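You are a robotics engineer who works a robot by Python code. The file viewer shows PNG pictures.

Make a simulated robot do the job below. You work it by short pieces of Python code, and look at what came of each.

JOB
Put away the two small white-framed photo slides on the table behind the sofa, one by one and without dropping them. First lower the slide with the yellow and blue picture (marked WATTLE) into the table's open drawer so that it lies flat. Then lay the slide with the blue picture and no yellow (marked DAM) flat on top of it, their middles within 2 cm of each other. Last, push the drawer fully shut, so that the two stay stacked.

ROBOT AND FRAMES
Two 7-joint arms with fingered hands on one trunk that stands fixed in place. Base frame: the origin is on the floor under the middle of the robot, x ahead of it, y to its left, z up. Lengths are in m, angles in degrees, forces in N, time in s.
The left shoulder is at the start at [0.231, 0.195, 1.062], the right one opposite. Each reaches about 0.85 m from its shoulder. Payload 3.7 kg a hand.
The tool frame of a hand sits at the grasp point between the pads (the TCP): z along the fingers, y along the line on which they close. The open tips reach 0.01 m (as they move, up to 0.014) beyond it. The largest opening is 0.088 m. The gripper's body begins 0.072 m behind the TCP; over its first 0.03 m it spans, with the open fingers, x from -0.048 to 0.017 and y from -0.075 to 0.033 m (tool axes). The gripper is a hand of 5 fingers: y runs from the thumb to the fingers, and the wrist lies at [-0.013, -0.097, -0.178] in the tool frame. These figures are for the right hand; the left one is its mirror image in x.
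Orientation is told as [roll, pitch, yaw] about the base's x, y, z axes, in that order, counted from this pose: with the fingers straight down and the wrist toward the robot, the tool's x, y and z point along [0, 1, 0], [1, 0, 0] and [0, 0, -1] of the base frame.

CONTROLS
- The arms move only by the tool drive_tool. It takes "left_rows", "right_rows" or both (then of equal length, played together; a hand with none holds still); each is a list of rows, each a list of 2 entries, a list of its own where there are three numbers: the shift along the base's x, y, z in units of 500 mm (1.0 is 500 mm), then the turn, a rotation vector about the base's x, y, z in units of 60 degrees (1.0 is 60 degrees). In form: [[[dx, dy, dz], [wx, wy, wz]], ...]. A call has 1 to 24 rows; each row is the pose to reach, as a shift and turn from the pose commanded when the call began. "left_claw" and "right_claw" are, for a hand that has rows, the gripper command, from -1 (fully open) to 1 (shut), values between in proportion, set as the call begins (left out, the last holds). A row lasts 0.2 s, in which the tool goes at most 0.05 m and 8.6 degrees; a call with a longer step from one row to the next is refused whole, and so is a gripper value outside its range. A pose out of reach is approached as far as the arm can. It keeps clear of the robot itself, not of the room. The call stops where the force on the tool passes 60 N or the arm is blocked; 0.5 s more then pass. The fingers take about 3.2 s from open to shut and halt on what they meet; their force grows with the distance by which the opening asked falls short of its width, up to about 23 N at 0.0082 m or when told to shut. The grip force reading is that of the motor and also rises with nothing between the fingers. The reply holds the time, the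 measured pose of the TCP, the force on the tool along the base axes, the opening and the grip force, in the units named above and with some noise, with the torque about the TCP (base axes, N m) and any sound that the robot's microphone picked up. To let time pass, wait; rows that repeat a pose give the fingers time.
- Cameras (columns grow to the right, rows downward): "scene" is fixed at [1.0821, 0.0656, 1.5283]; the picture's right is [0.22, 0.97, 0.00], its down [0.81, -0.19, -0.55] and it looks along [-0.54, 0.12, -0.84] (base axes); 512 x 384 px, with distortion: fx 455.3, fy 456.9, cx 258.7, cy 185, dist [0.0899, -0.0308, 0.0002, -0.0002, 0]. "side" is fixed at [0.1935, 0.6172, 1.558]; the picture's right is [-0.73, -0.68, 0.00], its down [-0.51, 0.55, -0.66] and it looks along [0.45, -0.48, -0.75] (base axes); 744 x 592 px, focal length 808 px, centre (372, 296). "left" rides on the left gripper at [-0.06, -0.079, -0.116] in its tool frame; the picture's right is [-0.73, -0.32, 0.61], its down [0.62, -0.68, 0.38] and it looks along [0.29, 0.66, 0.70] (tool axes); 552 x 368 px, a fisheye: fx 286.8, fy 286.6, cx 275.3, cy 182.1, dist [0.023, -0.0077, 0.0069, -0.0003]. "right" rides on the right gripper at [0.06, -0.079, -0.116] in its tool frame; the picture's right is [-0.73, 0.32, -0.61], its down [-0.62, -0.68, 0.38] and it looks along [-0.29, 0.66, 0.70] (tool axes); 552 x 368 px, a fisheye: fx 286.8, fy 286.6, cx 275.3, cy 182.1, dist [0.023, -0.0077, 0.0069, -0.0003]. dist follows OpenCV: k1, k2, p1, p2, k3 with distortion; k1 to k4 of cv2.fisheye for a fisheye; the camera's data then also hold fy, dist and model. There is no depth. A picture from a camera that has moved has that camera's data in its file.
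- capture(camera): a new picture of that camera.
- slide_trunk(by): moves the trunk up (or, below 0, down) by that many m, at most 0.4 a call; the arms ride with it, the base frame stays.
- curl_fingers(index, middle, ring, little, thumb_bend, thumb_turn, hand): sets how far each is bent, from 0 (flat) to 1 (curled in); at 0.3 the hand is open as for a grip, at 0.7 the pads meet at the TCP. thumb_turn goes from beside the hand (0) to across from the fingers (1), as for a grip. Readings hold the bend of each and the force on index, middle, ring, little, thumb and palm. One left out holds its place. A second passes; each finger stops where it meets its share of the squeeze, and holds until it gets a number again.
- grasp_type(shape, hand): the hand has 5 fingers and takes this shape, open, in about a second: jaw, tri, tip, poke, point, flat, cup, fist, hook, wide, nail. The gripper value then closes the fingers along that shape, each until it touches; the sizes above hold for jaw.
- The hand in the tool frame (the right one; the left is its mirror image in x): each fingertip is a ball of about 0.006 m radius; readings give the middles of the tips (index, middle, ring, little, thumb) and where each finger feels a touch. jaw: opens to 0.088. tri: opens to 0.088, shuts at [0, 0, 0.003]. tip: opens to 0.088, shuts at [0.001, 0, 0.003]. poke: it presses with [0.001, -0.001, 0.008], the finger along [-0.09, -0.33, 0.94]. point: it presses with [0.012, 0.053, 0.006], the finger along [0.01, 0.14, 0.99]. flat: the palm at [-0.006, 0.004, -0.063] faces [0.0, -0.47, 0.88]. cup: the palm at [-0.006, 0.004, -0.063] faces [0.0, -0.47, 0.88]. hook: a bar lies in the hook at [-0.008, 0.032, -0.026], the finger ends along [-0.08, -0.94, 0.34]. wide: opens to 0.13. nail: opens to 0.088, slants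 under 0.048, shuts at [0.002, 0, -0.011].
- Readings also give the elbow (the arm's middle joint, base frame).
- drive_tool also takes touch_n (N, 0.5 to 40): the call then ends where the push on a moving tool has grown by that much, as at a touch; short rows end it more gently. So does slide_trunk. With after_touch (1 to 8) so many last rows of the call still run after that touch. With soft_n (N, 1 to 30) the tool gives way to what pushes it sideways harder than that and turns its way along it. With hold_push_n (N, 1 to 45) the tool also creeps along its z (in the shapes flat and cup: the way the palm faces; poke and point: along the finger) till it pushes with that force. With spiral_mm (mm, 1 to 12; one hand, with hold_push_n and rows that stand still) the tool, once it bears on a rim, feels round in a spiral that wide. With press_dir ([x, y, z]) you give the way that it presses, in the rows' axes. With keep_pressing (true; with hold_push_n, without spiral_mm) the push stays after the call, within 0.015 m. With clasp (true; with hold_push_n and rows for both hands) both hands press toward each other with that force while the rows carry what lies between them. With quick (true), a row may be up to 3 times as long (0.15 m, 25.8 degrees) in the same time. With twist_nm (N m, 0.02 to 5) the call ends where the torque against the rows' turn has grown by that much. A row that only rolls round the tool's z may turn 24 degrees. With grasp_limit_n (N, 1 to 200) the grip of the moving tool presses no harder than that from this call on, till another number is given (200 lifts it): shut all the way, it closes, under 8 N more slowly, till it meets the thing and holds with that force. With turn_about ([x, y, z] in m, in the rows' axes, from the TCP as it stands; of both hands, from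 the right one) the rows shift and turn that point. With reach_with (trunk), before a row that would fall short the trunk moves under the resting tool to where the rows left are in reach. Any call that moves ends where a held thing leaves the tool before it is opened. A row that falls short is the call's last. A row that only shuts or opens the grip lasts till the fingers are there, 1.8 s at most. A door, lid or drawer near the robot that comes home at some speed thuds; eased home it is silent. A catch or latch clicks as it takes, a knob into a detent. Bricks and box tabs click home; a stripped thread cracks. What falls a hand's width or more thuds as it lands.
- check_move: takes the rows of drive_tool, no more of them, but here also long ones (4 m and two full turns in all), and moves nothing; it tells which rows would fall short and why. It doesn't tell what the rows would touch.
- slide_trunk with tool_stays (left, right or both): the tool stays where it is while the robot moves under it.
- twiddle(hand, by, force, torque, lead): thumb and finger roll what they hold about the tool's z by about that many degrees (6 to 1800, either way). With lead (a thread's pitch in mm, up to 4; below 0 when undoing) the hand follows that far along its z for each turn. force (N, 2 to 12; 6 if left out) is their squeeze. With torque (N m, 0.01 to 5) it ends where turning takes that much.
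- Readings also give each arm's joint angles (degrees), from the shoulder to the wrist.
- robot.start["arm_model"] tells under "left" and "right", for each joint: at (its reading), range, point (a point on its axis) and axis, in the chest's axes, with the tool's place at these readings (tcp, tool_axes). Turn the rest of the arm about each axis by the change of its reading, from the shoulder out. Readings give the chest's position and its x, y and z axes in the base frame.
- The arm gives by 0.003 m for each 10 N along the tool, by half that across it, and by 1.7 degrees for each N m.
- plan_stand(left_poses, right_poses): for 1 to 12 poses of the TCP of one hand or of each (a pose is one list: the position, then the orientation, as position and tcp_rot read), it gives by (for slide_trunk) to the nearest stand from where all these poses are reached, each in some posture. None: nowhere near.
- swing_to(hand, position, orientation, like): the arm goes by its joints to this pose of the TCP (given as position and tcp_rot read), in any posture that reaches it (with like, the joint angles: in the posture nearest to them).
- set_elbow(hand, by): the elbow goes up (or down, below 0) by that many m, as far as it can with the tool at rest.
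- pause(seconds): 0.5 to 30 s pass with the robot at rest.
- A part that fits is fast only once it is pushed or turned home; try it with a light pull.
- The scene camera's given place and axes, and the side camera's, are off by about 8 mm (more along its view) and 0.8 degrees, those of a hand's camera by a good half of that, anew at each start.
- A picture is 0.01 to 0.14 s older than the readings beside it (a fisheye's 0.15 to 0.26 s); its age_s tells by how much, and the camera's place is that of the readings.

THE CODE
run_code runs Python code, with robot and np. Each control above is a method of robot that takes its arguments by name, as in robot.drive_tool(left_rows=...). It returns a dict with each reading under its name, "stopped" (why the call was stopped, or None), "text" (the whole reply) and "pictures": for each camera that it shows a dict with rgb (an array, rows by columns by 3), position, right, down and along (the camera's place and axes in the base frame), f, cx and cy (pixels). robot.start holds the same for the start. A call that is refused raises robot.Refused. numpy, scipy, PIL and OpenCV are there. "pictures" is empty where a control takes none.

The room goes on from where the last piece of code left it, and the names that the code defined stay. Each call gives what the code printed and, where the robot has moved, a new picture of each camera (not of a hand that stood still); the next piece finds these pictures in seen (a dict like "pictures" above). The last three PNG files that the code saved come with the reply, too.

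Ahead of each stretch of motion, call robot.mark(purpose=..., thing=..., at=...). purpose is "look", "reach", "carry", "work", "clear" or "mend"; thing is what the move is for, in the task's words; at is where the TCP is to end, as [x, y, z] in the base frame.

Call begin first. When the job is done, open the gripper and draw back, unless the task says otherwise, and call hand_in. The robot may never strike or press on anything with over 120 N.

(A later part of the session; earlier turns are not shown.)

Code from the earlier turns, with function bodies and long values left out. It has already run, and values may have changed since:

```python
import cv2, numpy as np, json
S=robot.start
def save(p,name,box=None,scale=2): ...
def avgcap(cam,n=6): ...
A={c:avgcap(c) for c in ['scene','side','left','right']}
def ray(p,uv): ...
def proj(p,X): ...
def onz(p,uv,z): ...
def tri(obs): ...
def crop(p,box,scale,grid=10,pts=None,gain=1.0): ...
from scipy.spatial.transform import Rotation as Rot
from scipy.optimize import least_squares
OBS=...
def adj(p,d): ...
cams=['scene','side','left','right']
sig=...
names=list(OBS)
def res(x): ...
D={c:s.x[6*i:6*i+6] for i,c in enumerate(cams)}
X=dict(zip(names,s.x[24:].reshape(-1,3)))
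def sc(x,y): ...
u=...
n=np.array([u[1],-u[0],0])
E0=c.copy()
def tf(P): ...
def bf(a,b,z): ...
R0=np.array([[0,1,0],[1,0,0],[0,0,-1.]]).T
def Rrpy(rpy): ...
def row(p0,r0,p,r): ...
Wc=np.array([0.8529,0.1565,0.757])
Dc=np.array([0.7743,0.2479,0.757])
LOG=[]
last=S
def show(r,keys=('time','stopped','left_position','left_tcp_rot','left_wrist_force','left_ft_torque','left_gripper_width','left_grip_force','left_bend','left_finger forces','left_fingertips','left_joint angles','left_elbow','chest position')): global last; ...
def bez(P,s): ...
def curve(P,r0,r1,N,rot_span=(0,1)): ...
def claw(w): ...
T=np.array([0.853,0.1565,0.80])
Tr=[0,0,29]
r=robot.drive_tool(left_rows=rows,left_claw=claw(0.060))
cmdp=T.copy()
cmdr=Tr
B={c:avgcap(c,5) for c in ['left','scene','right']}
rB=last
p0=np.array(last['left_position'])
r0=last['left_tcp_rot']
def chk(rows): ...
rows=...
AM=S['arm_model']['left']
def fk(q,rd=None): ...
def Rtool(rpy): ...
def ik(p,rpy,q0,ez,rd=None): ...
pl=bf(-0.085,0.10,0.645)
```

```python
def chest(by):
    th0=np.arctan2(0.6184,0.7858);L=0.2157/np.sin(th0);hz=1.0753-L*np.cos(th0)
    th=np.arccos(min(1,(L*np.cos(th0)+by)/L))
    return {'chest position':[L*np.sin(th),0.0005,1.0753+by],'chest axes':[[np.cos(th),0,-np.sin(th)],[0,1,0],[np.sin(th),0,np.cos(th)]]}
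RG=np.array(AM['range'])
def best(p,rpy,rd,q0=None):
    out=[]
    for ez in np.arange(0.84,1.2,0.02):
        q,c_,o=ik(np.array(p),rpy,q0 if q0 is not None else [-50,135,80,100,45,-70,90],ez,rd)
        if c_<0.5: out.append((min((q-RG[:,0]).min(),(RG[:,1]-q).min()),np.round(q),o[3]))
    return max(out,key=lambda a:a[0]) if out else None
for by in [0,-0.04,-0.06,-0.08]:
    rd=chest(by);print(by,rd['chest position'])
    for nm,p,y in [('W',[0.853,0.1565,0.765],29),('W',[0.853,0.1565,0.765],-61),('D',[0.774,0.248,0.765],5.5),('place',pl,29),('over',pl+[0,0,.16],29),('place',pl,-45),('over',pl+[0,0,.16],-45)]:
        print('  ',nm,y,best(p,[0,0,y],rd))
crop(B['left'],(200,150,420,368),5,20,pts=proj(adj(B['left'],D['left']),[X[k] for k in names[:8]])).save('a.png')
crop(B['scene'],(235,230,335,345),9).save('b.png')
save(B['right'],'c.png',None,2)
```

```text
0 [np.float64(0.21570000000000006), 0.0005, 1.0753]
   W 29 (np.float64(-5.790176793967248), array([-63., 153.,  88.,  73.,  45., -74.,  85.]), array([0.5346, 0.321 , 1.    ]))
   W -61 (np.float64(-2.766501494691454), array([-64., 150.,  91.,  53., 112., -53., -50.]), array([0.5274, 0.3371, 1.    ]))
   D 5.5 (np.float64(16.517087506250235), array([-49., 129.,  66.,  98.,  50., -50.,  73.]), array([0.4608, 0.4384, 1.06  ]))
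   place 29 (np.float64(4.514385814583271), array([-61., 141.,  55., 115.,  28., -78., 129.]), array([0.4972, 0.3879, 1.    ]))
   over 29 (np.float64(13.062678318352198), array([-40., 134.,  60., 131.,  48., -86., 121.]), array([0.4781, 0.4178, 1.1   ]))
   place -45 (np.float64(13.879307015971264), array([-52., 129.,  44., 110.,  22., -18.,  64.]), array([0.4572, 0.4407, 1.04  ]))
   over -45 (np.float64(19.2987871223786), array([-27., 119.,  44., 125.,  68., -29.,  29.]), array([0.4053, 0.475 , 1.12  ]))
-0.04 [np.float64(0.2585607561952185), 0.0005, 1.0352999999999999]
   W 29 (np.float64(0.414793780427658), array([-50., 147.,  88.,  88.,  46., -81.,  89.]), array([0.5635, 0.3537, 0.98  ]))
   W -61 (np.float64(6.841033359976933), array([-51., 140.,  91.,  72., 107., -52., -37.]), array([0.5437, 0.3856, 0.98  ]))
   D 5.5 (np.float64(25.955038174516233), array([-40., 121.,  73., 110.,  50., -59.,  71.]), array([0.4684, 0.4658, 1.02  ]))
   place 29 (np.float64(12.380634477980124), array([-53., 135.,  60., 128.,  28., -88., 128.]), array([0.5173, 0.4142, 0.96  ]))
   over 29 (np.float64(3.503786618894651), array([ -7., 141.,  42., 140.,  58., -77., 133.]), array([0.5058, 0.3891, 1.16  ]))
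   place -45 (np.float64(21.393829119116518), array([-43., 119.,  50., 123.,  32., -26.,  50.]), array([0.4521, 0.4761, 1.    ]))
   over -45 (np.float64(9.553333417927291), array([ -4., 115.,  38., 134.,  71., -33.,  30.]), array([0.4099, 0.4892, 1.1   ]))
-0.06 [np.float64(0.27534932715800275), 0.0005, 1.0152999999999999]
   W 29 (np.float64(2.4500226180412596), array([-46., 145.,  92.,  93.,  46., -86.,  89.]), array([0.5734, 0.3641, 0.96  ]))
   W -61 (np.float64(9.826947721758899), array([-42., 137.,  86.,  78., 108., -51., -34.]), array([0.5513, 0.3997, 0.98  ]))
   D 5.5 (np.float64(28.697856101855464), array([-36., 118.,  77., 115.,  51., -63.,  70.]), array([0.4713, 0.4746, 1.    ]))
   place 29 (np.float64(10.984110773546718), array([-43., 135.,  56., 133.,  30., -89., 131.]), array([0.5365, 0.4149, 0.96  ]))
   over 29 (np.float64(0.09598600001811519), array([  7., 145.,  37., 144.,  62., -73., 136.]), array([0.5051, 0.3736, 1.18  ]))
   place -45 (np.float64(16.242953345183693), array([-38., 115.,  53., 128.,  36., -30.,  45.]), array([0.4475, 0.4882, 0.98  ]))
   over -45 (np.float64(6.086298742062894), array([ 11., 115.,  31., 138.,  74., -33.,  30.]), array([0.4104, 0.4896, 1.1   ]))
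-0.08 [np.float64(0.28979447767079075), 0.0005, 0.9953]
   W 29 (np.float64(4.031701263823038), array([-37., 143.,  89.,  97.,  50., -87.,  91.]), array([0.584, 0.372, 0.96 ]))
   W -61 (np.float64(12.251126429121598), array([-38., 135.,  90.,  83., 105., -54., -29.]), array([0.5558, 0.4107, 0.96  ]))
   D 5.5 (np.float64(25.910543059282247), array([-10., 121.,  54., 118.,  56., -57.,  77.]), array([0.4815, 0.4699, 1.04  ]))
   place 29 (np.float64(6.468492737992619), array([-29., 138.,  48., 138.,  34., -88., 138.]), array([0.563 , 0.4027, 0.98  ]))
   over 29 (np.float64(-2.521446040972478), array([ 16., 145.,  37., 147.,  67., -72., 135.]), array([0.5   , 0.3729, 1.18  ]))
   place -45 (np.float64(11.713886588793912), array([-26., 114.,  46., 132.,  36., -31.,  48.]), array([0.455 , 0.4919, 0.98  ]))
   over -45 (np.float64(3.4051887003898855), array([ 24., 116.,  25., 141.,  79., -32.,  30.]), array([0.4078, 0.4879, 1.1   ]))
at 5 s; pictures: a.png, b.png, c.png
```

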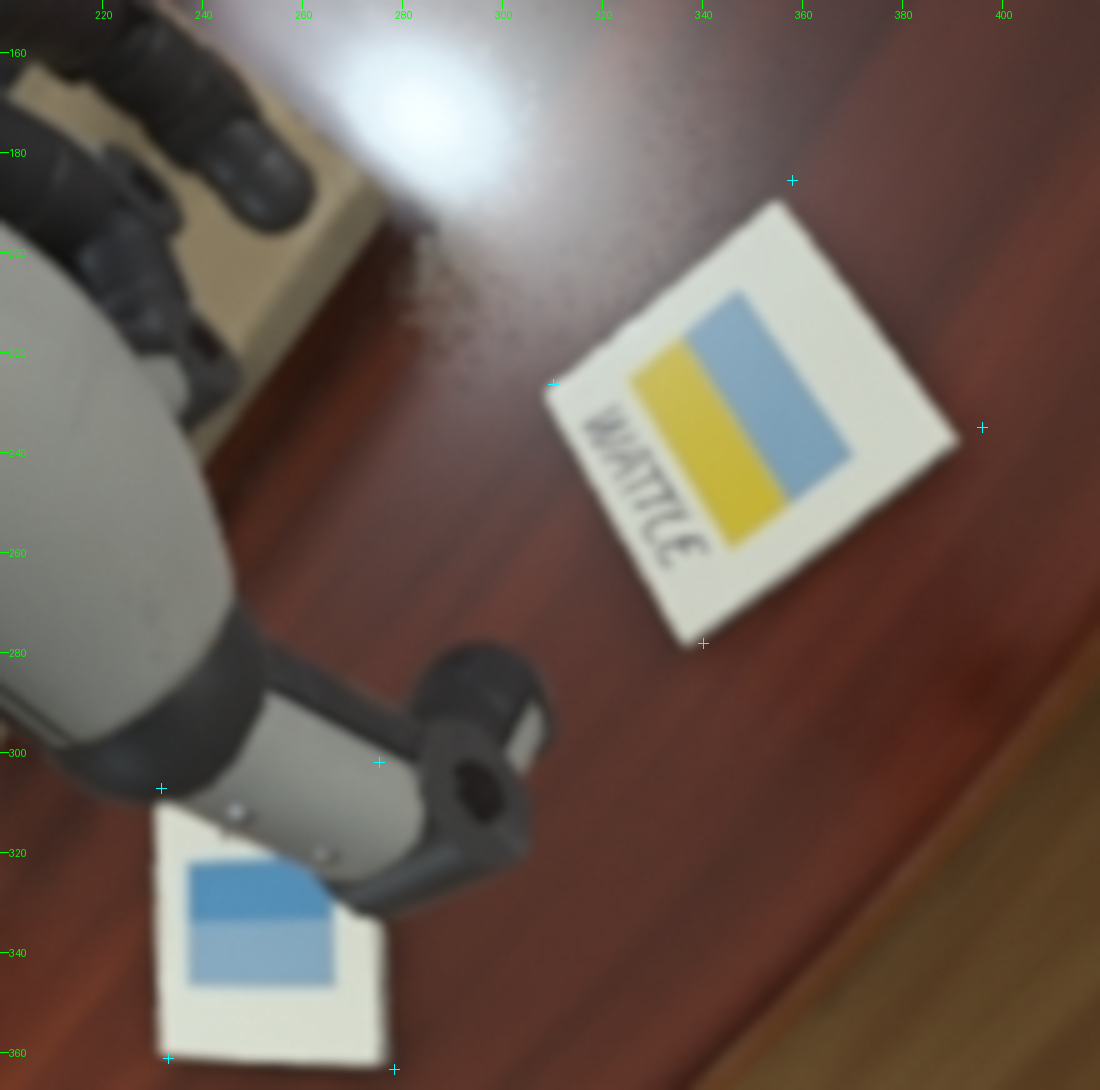

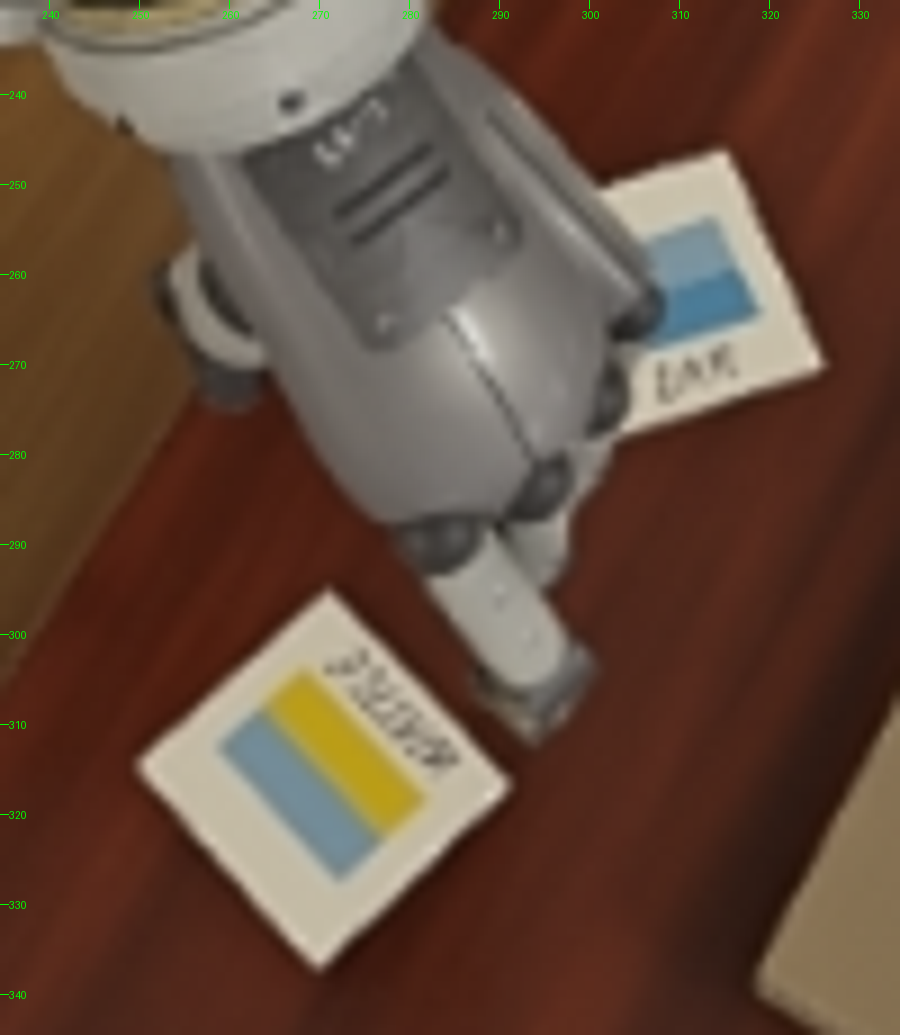

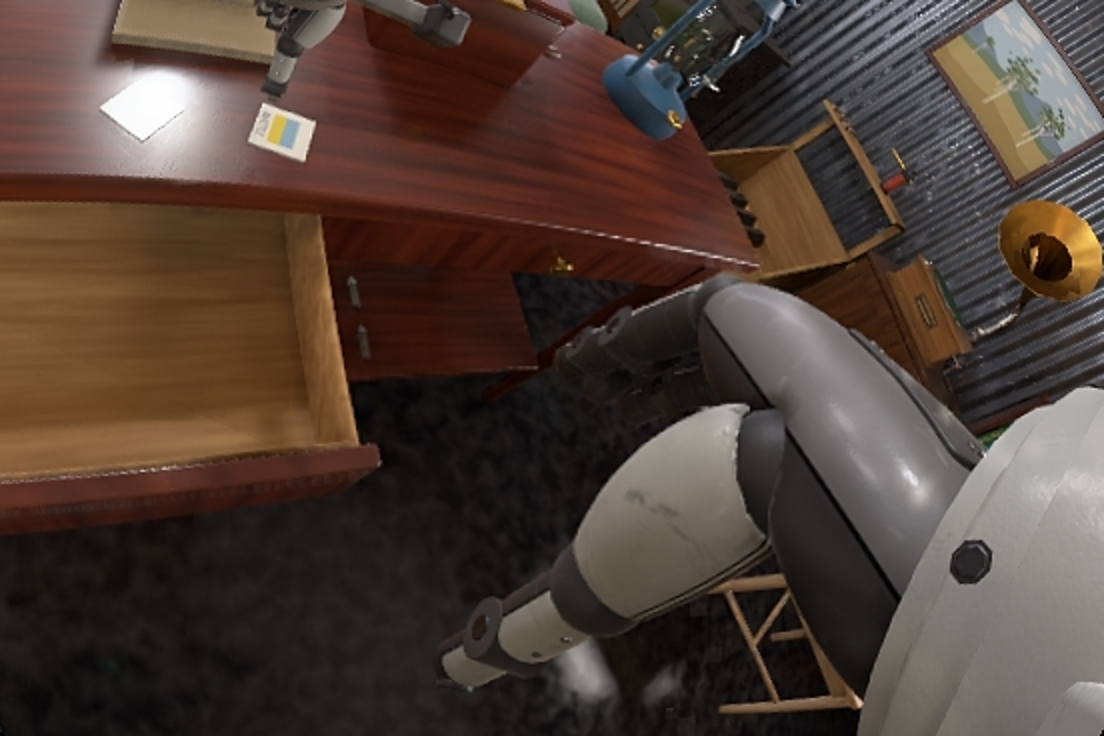

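```python
from scipy.ndimage import map_coordinates
def edgepts(p,quad,half=4,nper=14,lo=0.12,hi=0.88,mincon=45):
    g=np.asarray(p['rgb'],float)[:,:,1]; quad=np.array(quad,float); c=quad.mean(0); out=[]
    for i in range(4):
        a,b=quad[i],quad[(i+1)%4]; t=(b-a)/np.linalg.norm(b-a); nn=np.array([t[1],-t[0]])
        if nn@((a+b)/2-c)<0: nn=-nn
        L=[]
        for f in np.linspace(lo,hi,nper):
            m=a+f*(b-a); ss=np.arange(-half,half+.01,0.1); q=m+ss[:,None]*nn
            v=map_coordinates(g,[q[:,1],q[:,0]],order=3,mode='nearest'); dv=-np.gradient(v); k=dv.argmax()
            if v[:5].mean()-v[-5:].mean()<mincon: continue
            w=np.clip(dv-0.4*dv[k],0,None)*(abs(ss-ss[k])<2); L.append(m+(w@ss/w.sum())*nn)
        out.append(np.array(L))
    return out
def refine(p,quad,**k):
    E=edgepts(p,quad,**k); Ls=[]
    for e in E:
        c=e.mean(0); nn=np.linalg.svd(e-c)[2][1]; Ls.append((nn,nn@c))
    return np.array([np.linalg.solve([Ls[i-1][0],Ls[i][0]],[Ls[i-1][1],Ls[i][1]]) for i in range(4)])
CN=['TL','TR','BR','BL']
qB=refine(B['left'],[(355,188.8),(391.8,237.4),(336.7,279.3),(307.6,227.7)]);print(qB)
VIEWS=[]  # cam, picture, slide, edge points
for c,s_ in [('scene','W'),('scene','D'),('side','W'),('side','D'),('left','W'),('left','D'),('right','W')]:
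    VIEWS.append((c,A[c],s_,edgepts(A[c],[OBS[s_+'_'+k][c] for k in CN],half=2.5,nper=6,lo=.2,hi=.8)))
VIEWS.append(('left',B['left'],'W',edgepts(B['left'],qB)))
e=edgepts(B['left'],[(276.5,362.8),(231.3,361.5),(230,309),(274,304)],half=3)
e[2]=np.zeros((0,2)); e[3]=e[3][e[3][:,1]>338]
VIEWS.append(('left',B['left'],'D',e))
def quad3(x,y,z,yaw,w):
    a=np.array([np.cos(yaw),np.sin(yaw),0]);b=np.array([-np.sin(yaw),np.cos(yaw),0]);c=np.array([x,y,z])
    return np.array([c+w/2*(-a+b),c+w/2*(a+b),c+w/2*(a-b),c+w/2*(-a-b)])
def edge_res(p,Q,E):
    r=[]
    for i in range(4):
        if len(E[i])==0: continue
        L=proj(p,Q[i]+np.linspace(0,1,9)[:,None]*(Q[(i+1)%4]-Q[i]))
        for q in E[i]:
            k=np.linalg.norm((L[1:]+L[:-1])/2-q,axis=1).argmin(); t=L[k+1]-L[k]; t/=np.linalg.norm(t)
            d=q-L[k]; r.append(t[0]*d[1]-t[1]*d[0])
    return np.array(r)
def tips(r): return np.array(r['left_position'])+np.array(r['left_fingertips'])@Rtool(r['left_tcp_rot']).T
TIPS=[('left',B['left'],tips(rB)[0],(253.5,187.5),1.0),('left',B['left'],tips(rB)[4],(295.3,291.7),1.5),('scene',B['scene'],tips(rB)[4],(259.7,270.8),0.8)]
def res2(x):
    Dd={c:x[6*i:6*i+6] for i,c in enumerate(cams)}
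    z,w=x[24:26];Q={'W':quad3(x[26],x[27],z,x[28],w),'D':quad3(x[29],x[30],z,x[31],w)}
    r=[Dd[c]/sig[c] for c in cams]; r.append(x[32:36]/0.4)
    for c,p,s_,E in VIEWS: r.append((edge_res(adj(p,Dd[c]),Q[s_],E)-x[32+cams.index(c)])/0.5)
    for c,p,P,uv,sg in TIPS: r.append((proj(adj(p,Dd[c]),P)[0]-uv)/sg)
    for i,k in enumerate(['F_out','F_in','floor','knob']):
        for c,uv in OBS[k].items(): r.append((proj(adj(A[c],Dd[c]),x[36+3*i:39+3*i])[0]-uv)/0.8)
    return np.concatenate(r)
x0=np.r_[np.concatenate([D[c] for c in cams]),0.757,0.05,0.853,0.1565,np.radians(-151),0.774,0.248,np.radians(95.5),np.zeros(4),np.concatenate([X[k] for k in ['F_out','F_in','floor','knob']])]
def solve2(x0):
    s=least_squares(res2,x0,x_scale=0.01); x=s.x; sd=np.sqrt(np.diag(np.linalg.inv(s.jac.T@s.jac)))
    print(s.cost,len(s.fun)); print('z,w',x[24:26],sd[24:26]); print('W',x[26:28],np.degrees(x[28]),sd[26:28]);print('D',x[29:31],np.degrees(x[31]),sd[29:31]);print(x[32:36]);print(x[:24].reshape(4,6)); print([tf(q) for q in x[36:].reshape(4,3)])
    Dd={c:x[6*i:6*i+6] for i,c in enumerate(cams)}
    print([proj(adj(p,Dd[c]),P)[0]-uv for c,p,P,uv,sg in TIPS])
    return x,Dd
x2,D=solve2(x0)
```

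```text
[[355.3218 188.9295]
 [391.6366 237.8083]
 [336.5686 279.705 ]
 [308.0938 228.5254]]
25.39473367535563 316
z,w [0.7633 0.0493] [0.001  0.0003]
W [0.8519 0.1575] -151.2132645528602 [0.0005 0.0008]
D [0.774  0.2479] 95.88985052025704 [0.0006 0.0008]
[-0.3198 -0.3699 -0.6526 -0.1546]
[[ 0.0089 -0.0024 -0.003   0.0026  0.0131  0.0048]
 [-0.0012 -0.0067  0.0103  0.0005  0.0017  0.0001]
 [ 0.001  -0.0026 -0.0049 -0.0078  0.0025  0.0029]
 [ 0.001  -0.0042 -0.0002  0.0047  0.0011  0.0023]]
[array([-0.2126, -0.1232,  0.7287]), array([-0.197 , -0.124 ,  0.7277]), array([-0.1884, -0.1139,  0.6331]), array([-0.2382,  0.1772,  0.6737])]
[array([ 0.3066, -1.2779]), array([-0.3563,  0.9074]), array([ 1.047 , -0.2472])]
at 5 s; pictures: none, as the robot has not moved
```

```python
robot.mark(purpose='reach',thing='slide with the yellow and blue picture (WATTLE)',at=[0.852,0.1575,0.763])
r=robot.slide_trunk(by=-0.062,tool_stays='left'); show(r); print(r['right_position'],r['right_tcp_rot'],r['right_joint angles'])
p0=np.array(last['left_position']);r0=last['left_tcp_rot']
T=np.array([0.8519,0.1575,0.770])
rows,_=curve([p0,T+[0,0,0.03],T],r0,[0,0,28.8],7); chk(rows+[row(p0,r0,T-[0,0,.012],[0,0,28.8])])
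```

```text
time: 6.2
left_position: [0.8338, 0.1664, 0.838]
left_tcp_rot: [0.0, 0.1, 26.3]
left_wrist_force: [-0.7, 0.3, 0.0]
left_ft_torque: [-0.01, 0.02, 0.0]
left_gripper_width: 0.0604
left_grip_force: 0.0
left_shape: nail
left_bend: [0.45, 0.93, 0.95, 0.96, 0.38, 1.0]
left_finger forces: [0.0, 0.0, 0.0, 0.0, 0.0, 0.1]
left_fingertips: [[-0.0003, 0.0366, -0.0034], [0.0067, -0.003, -0.0391], [0.0208, -0.006, -0.0467], [0.0306, -0.0063, -0.0521], [0.0004, -0.0362, -0.0044]]
left_joint angles: [-42.2, 142.1, 94.7, 95.1, 52.7, -89.3, 82.5]
left_elbow: [0.5511, 0.3737, 0.9927]
trunk travel left (down, up): [-0.029, 0.387]
chest position: [0.2563, 0.0005, 1.0121]
[0.5937, -0.0669, 0.9289] [0.1, 0.1, 0.1] [136.7, 34.6, -62.0, 139.7, -109.5, 115.2, -87.2]
every row is in reach
at 6 s; pictures: scene, right, side
```

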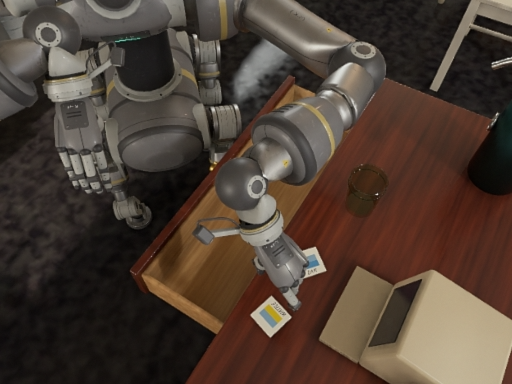

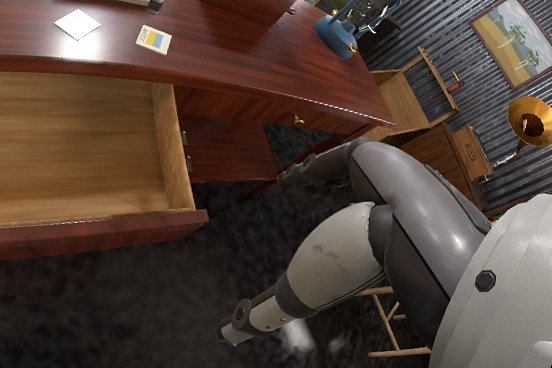

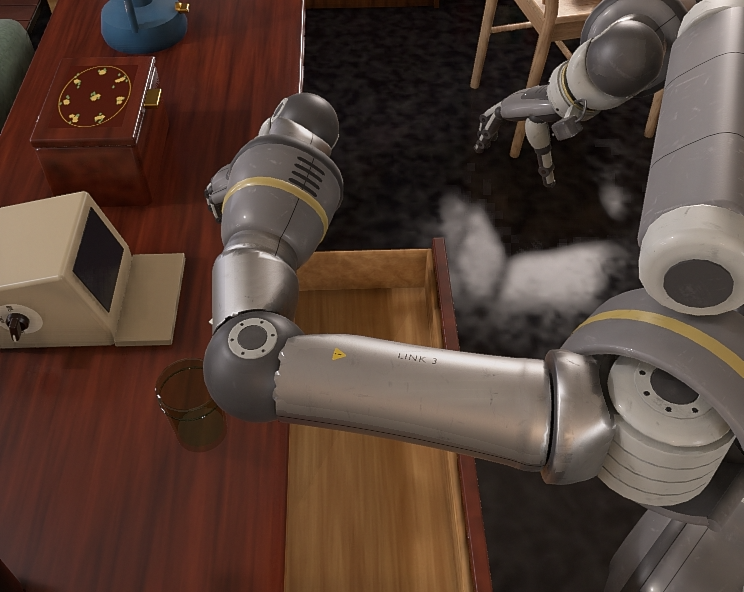

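```python
rows,_=curve([p0,T+[0,0,0.03],T],[0,0,r0[2]],[0,0,28.8],7)
r=robot.drive_tool(left_rows=rows,left_claw=claw(0.055)); show(r)
H={c:avgcap(c,4) for c in ['left','scene','right']}; rH=r
z_,w_=x2[24:26]
QW=quad3(x2[26],x2[27],z_,x2[28],w_)
crop(H['left'],(190,130,390,340),5,20,pts=proj(adj(H['left'],D['left']),np.r_[QW,tips(r)[[0,4]]]),gain=1.4).save('a.png')
crop(H['scene'],(225,255,315,345),10).save('b.png')
crop(H['right'],(110,0,200,70),10).save('c.png')
```

```text
time: 8.1
left_position: [0.8528, 0.158, 0.7688]
left_tcp_rot: [0.1, 0.2, 29.0]
left_wrist_force: [-0.6, 0.1, -0.1]
left_ft_torque: [0.03, 0.01, -0.02]
left_gripper_width: 0.0557
left_grip_force: 0.1
left_shape: nail
left_bend: [0.49, 0.93, 0.95, 0.96, 0.38, 1.0]
left_finger forces: [0.1, 0.1, 0.0, 0.0, 0.0, 0.1]
left_fingertips: [[0.0, 0.0329, -0.0059], [0.0067, -0.003, -0.0391], [0.0209, -0.0058, -0.0458], [0.031, -0.0069, -0.0518], [0.0007, -0.0343, -0.008]]
left_joint angles: [-47.8, 146.1, 91.5, 88.7, 47.5, -84.4, 86.4]
left_elbow: [0.5635, 0.3568, 0.9621]
left joints allow a turn about the tool's z of: [110.0, 0.0]
trunk travel left (down, up): [-0.029, 0.387]
chest position: [0.2566, 0.0006, 1.0119]
at 8 s; pictures: scene, left, side, a.png, b.png, c.png
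```

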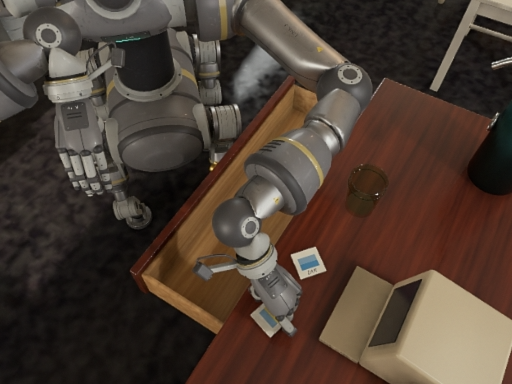

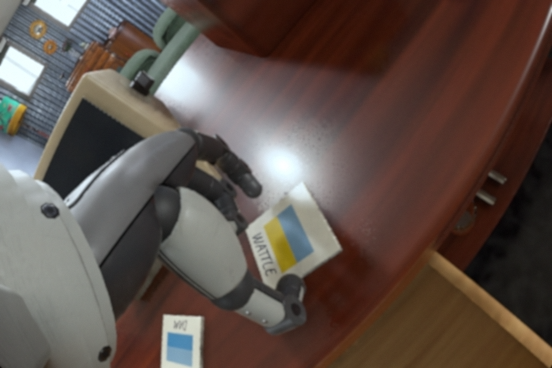

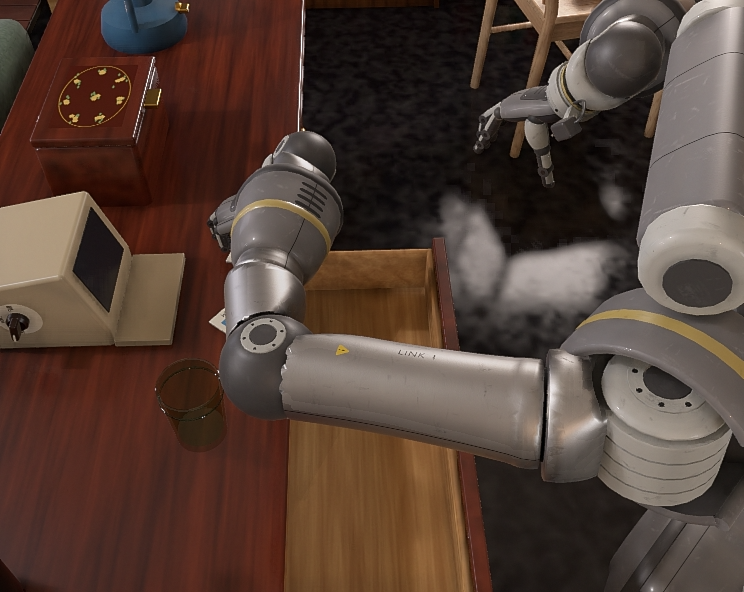

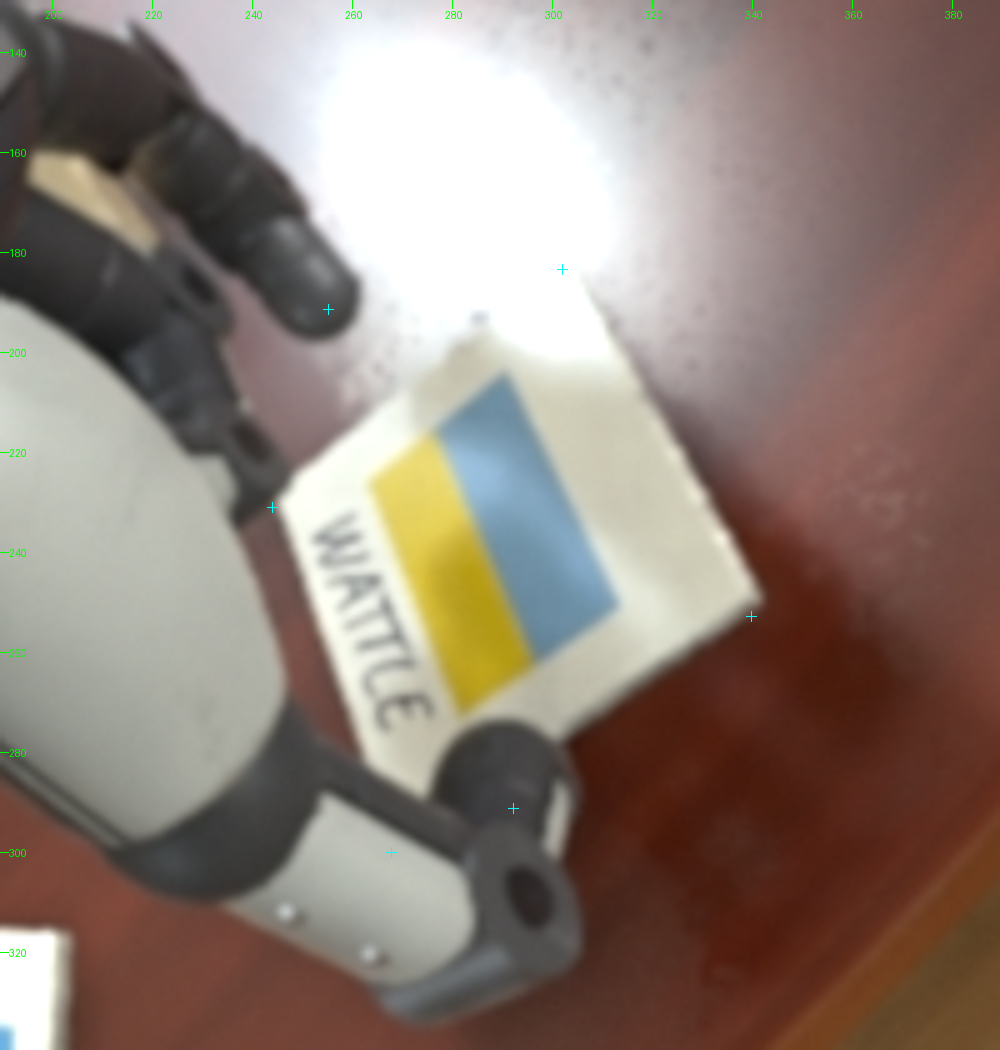

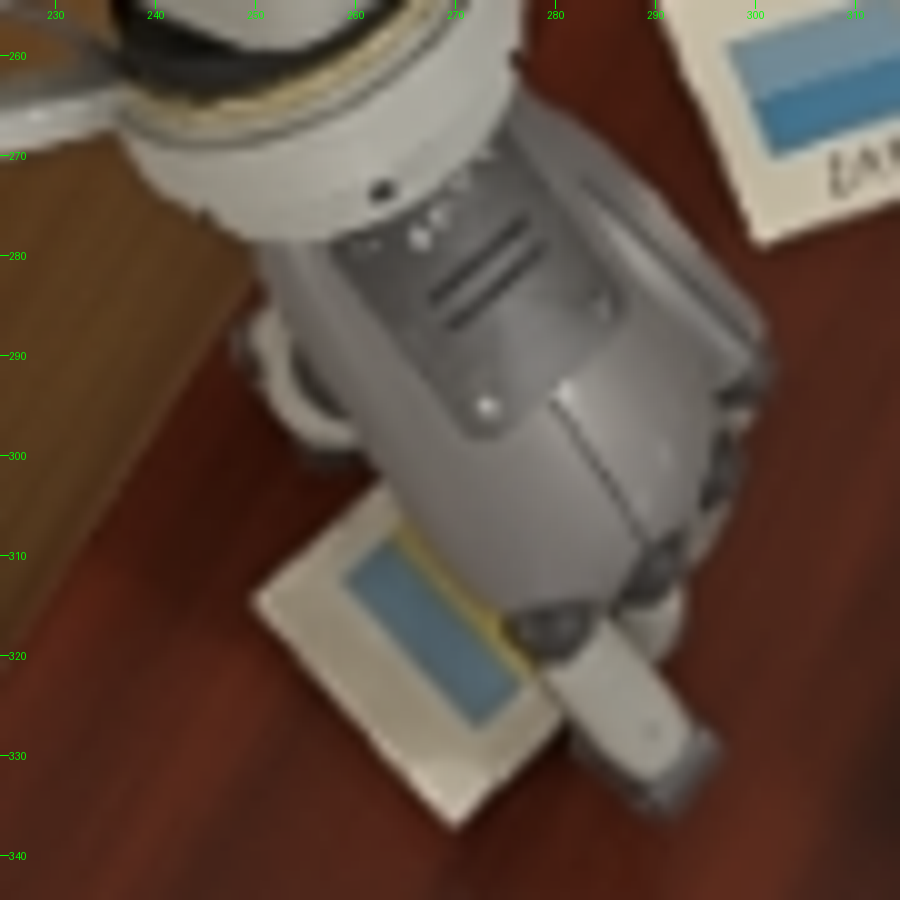

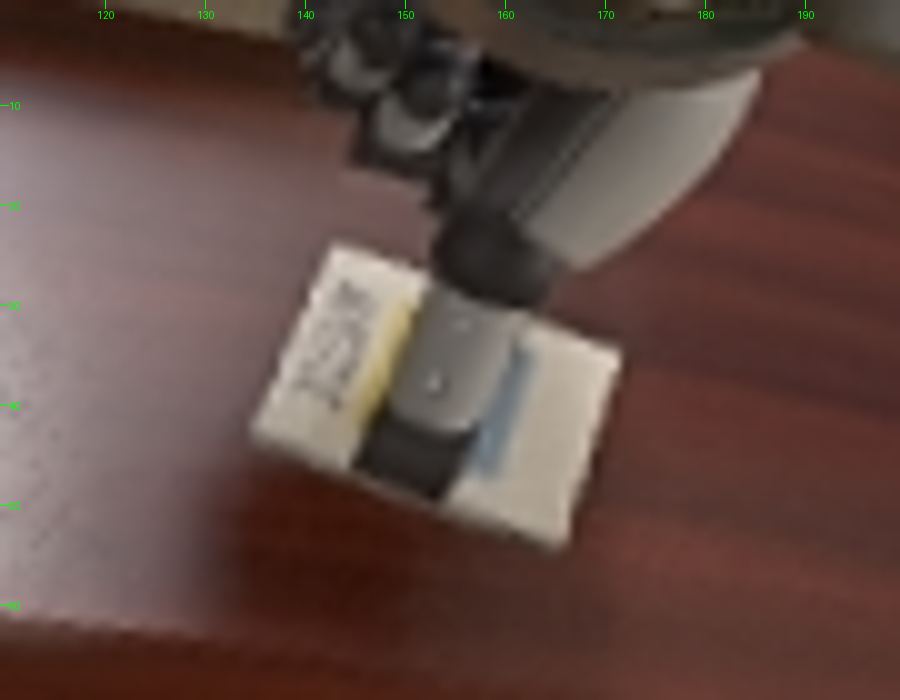

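```python
e=edgepts(H['left'],[(303.5,181.5),(342.2,249.5),(269,298),(245.3,229)],half=3.5)
e[1]=e[1][e[1][:,0]>306]; e[2]=e[2][e[2][:,1]<278]; e[3]=e[3][e[3][:,0]<275] if len(e[3]) else e[3]
print([len(a) for a in e])
VIEWS.append(('left',H['left'],'W',e))
x2,D=solve2(x2)
cl=adj(H['left'],D['left'])
z_,w_=x2[24:26]; QW=quad3(x2[26],x2[27],z_,x2[28],w_)
def circ(p,P,r=0.006):
    v=P-p['position'];v/=np.linalg.norm(v);a=np.cross(v,[0,0,1]);a/=np.linalg.norm(a);b=np.cross(v,a)
    return proj(p,[P+r*(np.cos(t)*a+np.sin(t)*b) for t in np.linspace(0,2*np.pi,12,endpoint=False)])
def gam(p,g=0.6):
    q=dict(p);q['rgb']=255*(np.asarray(p['rgb'],float)/255)**g;return q
tp=tips(rH)
crop(gam(H['left']),(225,160,350,340),7,10,pts=np.r_[proj(cl,QW),circ(cl,tp[0]),circ(cl,tp[4])]).save('a.png')
crop(gam(A['right']),(205,280,305,360),10,10).save('b.png')
crop(gam(A['side']),(465,50,585,160),9,10).save('c.png')
print((np.r_[x2[26:28],z_]-np.array(rH['left_position']))@Rtool(rH['left_tcp_rot']))
```

```text
[13, 7, 11, 5]
148.17117250403692 352
z,w [0.7632 0.0488] [0.001  0.0002]
W [0.8528 0.157 ] -150.38252842877364 [0.0005 0.0008]
D [0.7742 0.2465] 96.03662395576856 [0.0005 0.0008]
[-0.4442 -0.5026 -0.7578 -0.2714]
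[[ 0.0121 -0.0022 -0.003   0.0017  0.0072  0.0001]
 [ 0.     -0.0088  0.0123  0.0007  0.0008 -0.0093]
 [-0.0005 -0.0022 -0.0045 -0.0071  0.0099 -0.0046]
 [ 0.0024 -0.0046  0.0008  0.0074  0.0022 -0.0035]]
[array([-0.2122, -0.126 ,  0.7304]), array([-0.1967, -0.1267,  0.7292]), array([-0.1888, -0.1159,  0.636 ]), array([-0.2387,  0.178 ,  0.6827])]
[array([ 0.5683, -1.8221]), array([0.0926, 0.8258]), array([ 1.3962, -0.8193])]
[-0.0008 -0.0005  0.0056]
at 8 s; pictures: a.png, b.png, c.png
```

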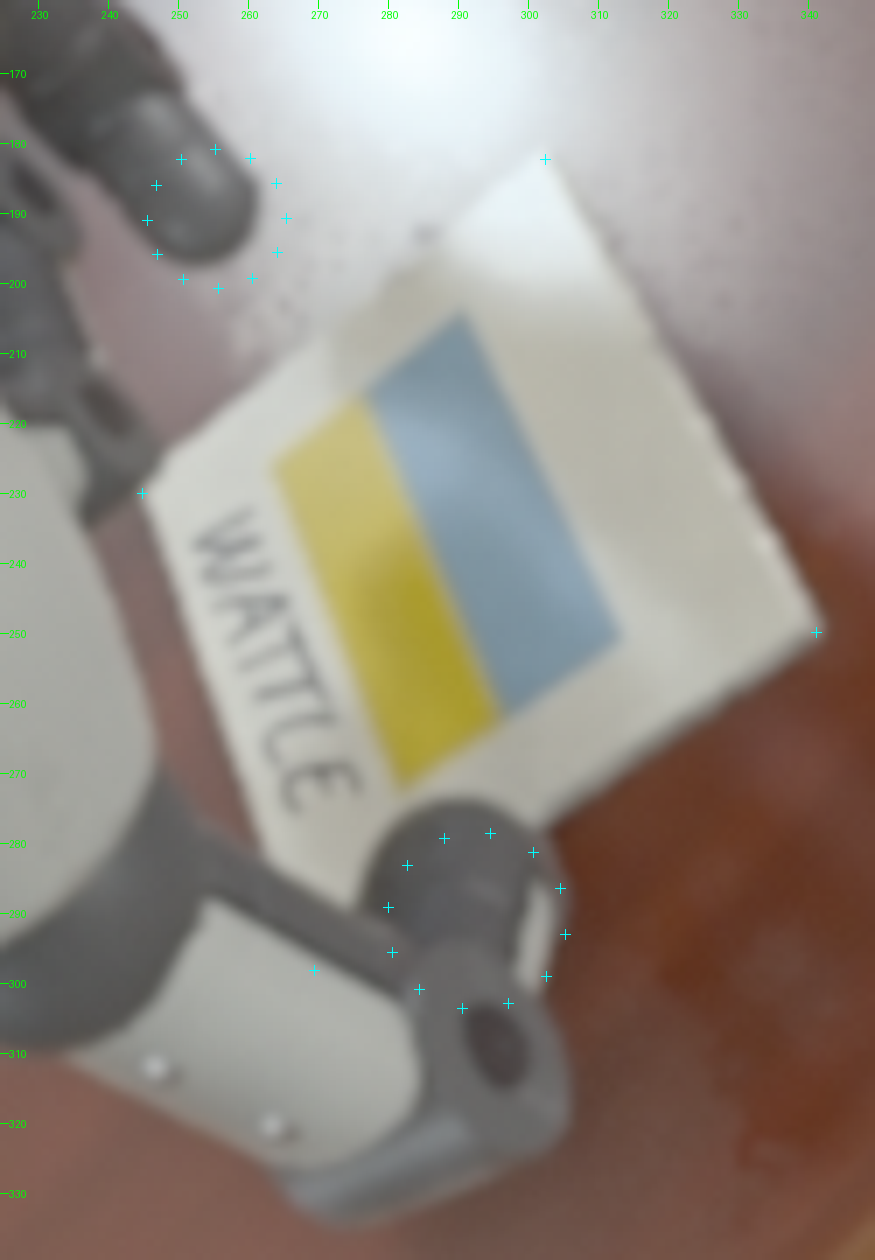

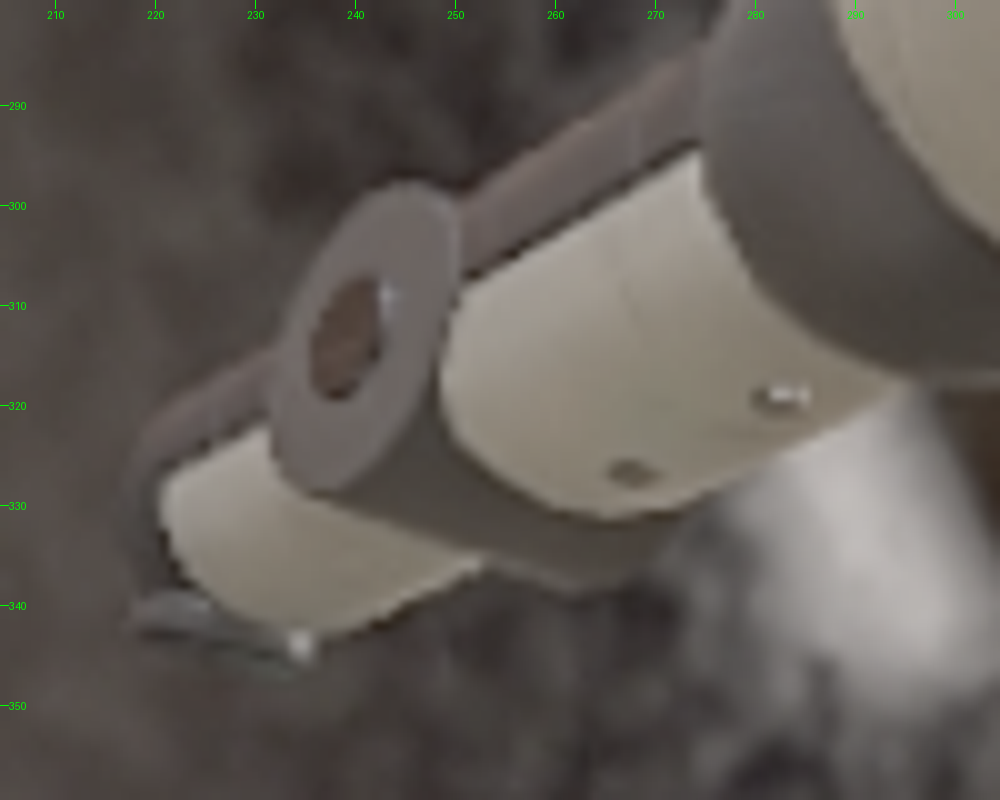

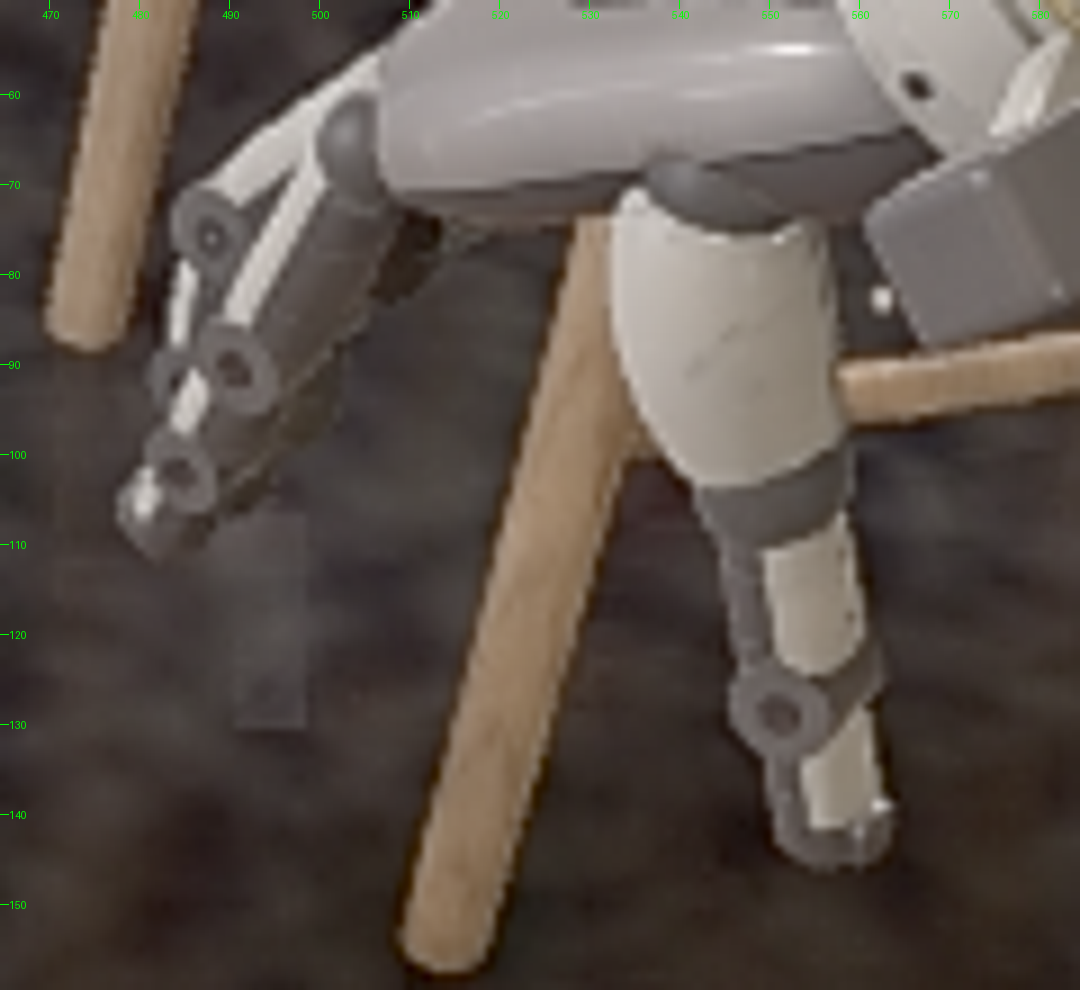

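```python
for i in range(3):
    c_=robot.capture(camera='left'); print({k:v for k,v in c_.items() if k in('time','left_position','left_tcp_rot','left_gripper_width','left_fingertips','left_bend')}, c_['pictures']['left']['position'])
print(c_['text'][:300])
Q={'W':QW,'D':quad3(x2[29],x2[30],z_,x2[31],w_)}
for c,p,s_,E in VIEWS[-3:]: print(c,s_,np.round(edge_res(adj(p,D[c]),Q[s_],E)-x2[32+cams.index(c)],1))
```

```text
{} [0.813  0.0681 0.8867]
{} [0.813  0.0681 0.8867]
{} [0.813  0.0681 0.8867]
taken
left W [ 0.2  0.3  0.4  0.3  0.4  0.4  0.6  0.5  0.7  0.6  0.8  0.8  0.9  0.9 -0.9 -0.8 -0.8 -0.8 -0.6 -1.  -0.9 -0.8 -0.8 -0.9 -0.6 -0.6 -0.4 -0.5 -1.2 -1.1 -0.9
 -1.  -0.8 -0.7 -0.8 -0.7 -0.6 -0.6 -0.5 -0.4 -0.4 -0.4  0.5  0.4  0.3  0.5  0.3  0.6  0.5  0.4  0.6  0.5  0.7  0.6  0.5  0.6]
left D [-0.2 -0.1  0.   0.  -0.   0.   0.  -0.1 -0.2 -0.2 -0.1 -0.   0.   0.1  0.1  0.   0.1  0.   0.1  0.  -0.  -0.   0.1  0.2  0.1  0.4  0.3  0.2 -0.7 -0.3  0.1
  0.4  0.   0. ]
left W [ 0.7  0.4  0.4 -0.5 -0.2 -0.6 -0.6 -0.9 -0.7 -0.8 -0.7 -0.9 -0.7  0.5  1.4  1.6  1.8  1.8  0.6  0.9  0.2  0.4  0.4  0.5  0.7  0.6  0.7  0.8  1.   1.   1.
 -0.9 -0.9 -1.  -0.8 -1. ]
at 8 s; pictures: none, as the robot has not moved
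```

```python
def lin(d,N,rv=(0,0,0),ease=False):
    out=[]
    for i in range(1,N+1):
        f=i/N
        if ease: f=0.5-0.5*np.cos(np.pi*f)
        out.append([list(map(float,np.array(d)*f/0.5)),list(map(float,np.array(rv)*f/60))])
    return out
Z=[[0,0,0],[0,0,0]]
r=robot.drive_tool(left_rows=lin([0.0004,-0.0009,-0.005],3),left_claw=claw(0.050)); show(r)
r=robot.drive_tool(left_rows=[Z]*5,hold_push_n=3); show(r)
def look(tag=''):
    G={c:avgcap(c,3) for c in ['left','scene','right']}
    crop(gam(G['left'],0.7),(200,140,370,340),6,10).save('a.png')
    for c,f in [('scene','b.png'),('right','c.png')]:
        uv=proj(adj(G[c],D[c]),last['left_position'])[0].astype(int)
        crop(gam(G[c],0.7),(uv[0]-45,uv[1]-40,uv[0]+45,uv[1]+35),9).save(f)
    return G
G1=look()
```

```text
time: 9.2
left_position: [0.8542, 0.1563, 0.764]
left_tcp_rot: [0.0, 0.2, 29.0]
left_wrist_force: [0.4, -0.9, -0.6]
left_ft_torque: [0.0, 0.01, 0.0]
left_gripper_width: 0.0423
left_grip_force: 0.0
left_shape: nail
left_bend: [0.61, 0.94, 0.96, 0.98, 0.37, 1.0]
left_finger forces: [0.0, 0.0, 0.0, 0.0, 0.0, 0.0]
left_fingertips: [[-0.0007, 0.0252, -0.0091], [0.0077, -0.0026, -0.0414], [0.0209, -0.0043, -0.0481], [0.0309, -0.007, -0.0537], [-0.0002, -0.0262, -0.009]]
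left_joint angles: [-48.2, 146.3, 91.2, 88.5, 47.2, -83.9, 86.8]
left_elbow: [0.5634, 0.354, 0.9627]
left joints allow a turn about the tool's z of: [110.0, 0.0]
trunk travel left (down, up): [-0.029, 0.387]
chest position: [0.2565, 0.0006, 1.0119]
time: 10.7
left_position: [0.8523, 0.1579, 0.7575]
left_tcp_rot: [0.1, 0.2, 29.0]
left_wrist_force: [-0.6, -0.6, -0.2]
left_mean force: [0.08, 0.1, -0.07]
left_ft_torque: [-0.01, -0.01, 0.0]
left_gripper_width: 0.05
left_grip_force: 0.1
left_shape: nail
left_bend: [0.53, 0.93, 0.95, 0.96, 0.38, 1.0]
left_finger forces: [0.1, 0.1, 0.0, 0.0, 0.1, 0.1]
left_fingertips: [[0.0006, 0.0311, -0.0089], [0.0065, -0.0032, -0.0389], [0.0212, -0.0061, -0.0458], [0.03, -0.0073, -0.0511], [-0.0002, -0.0309, -0.0108]]
left_joint angles: [-48.6, 146.3, 90.8, 88.3, 46.8, -83.4, 87.1]
left_elbow: [0.56, 0.3579, 0.9582]
left joints allow a turn about the tool's z of: [110.0, 0.0]
trunk travel left (down, up): [-0.029, 0.387]
chest position: [0.2566, 0.0006, 1.0119]
at 11 s; pictures: scene, left, side, a.png, b.png, c.png
```

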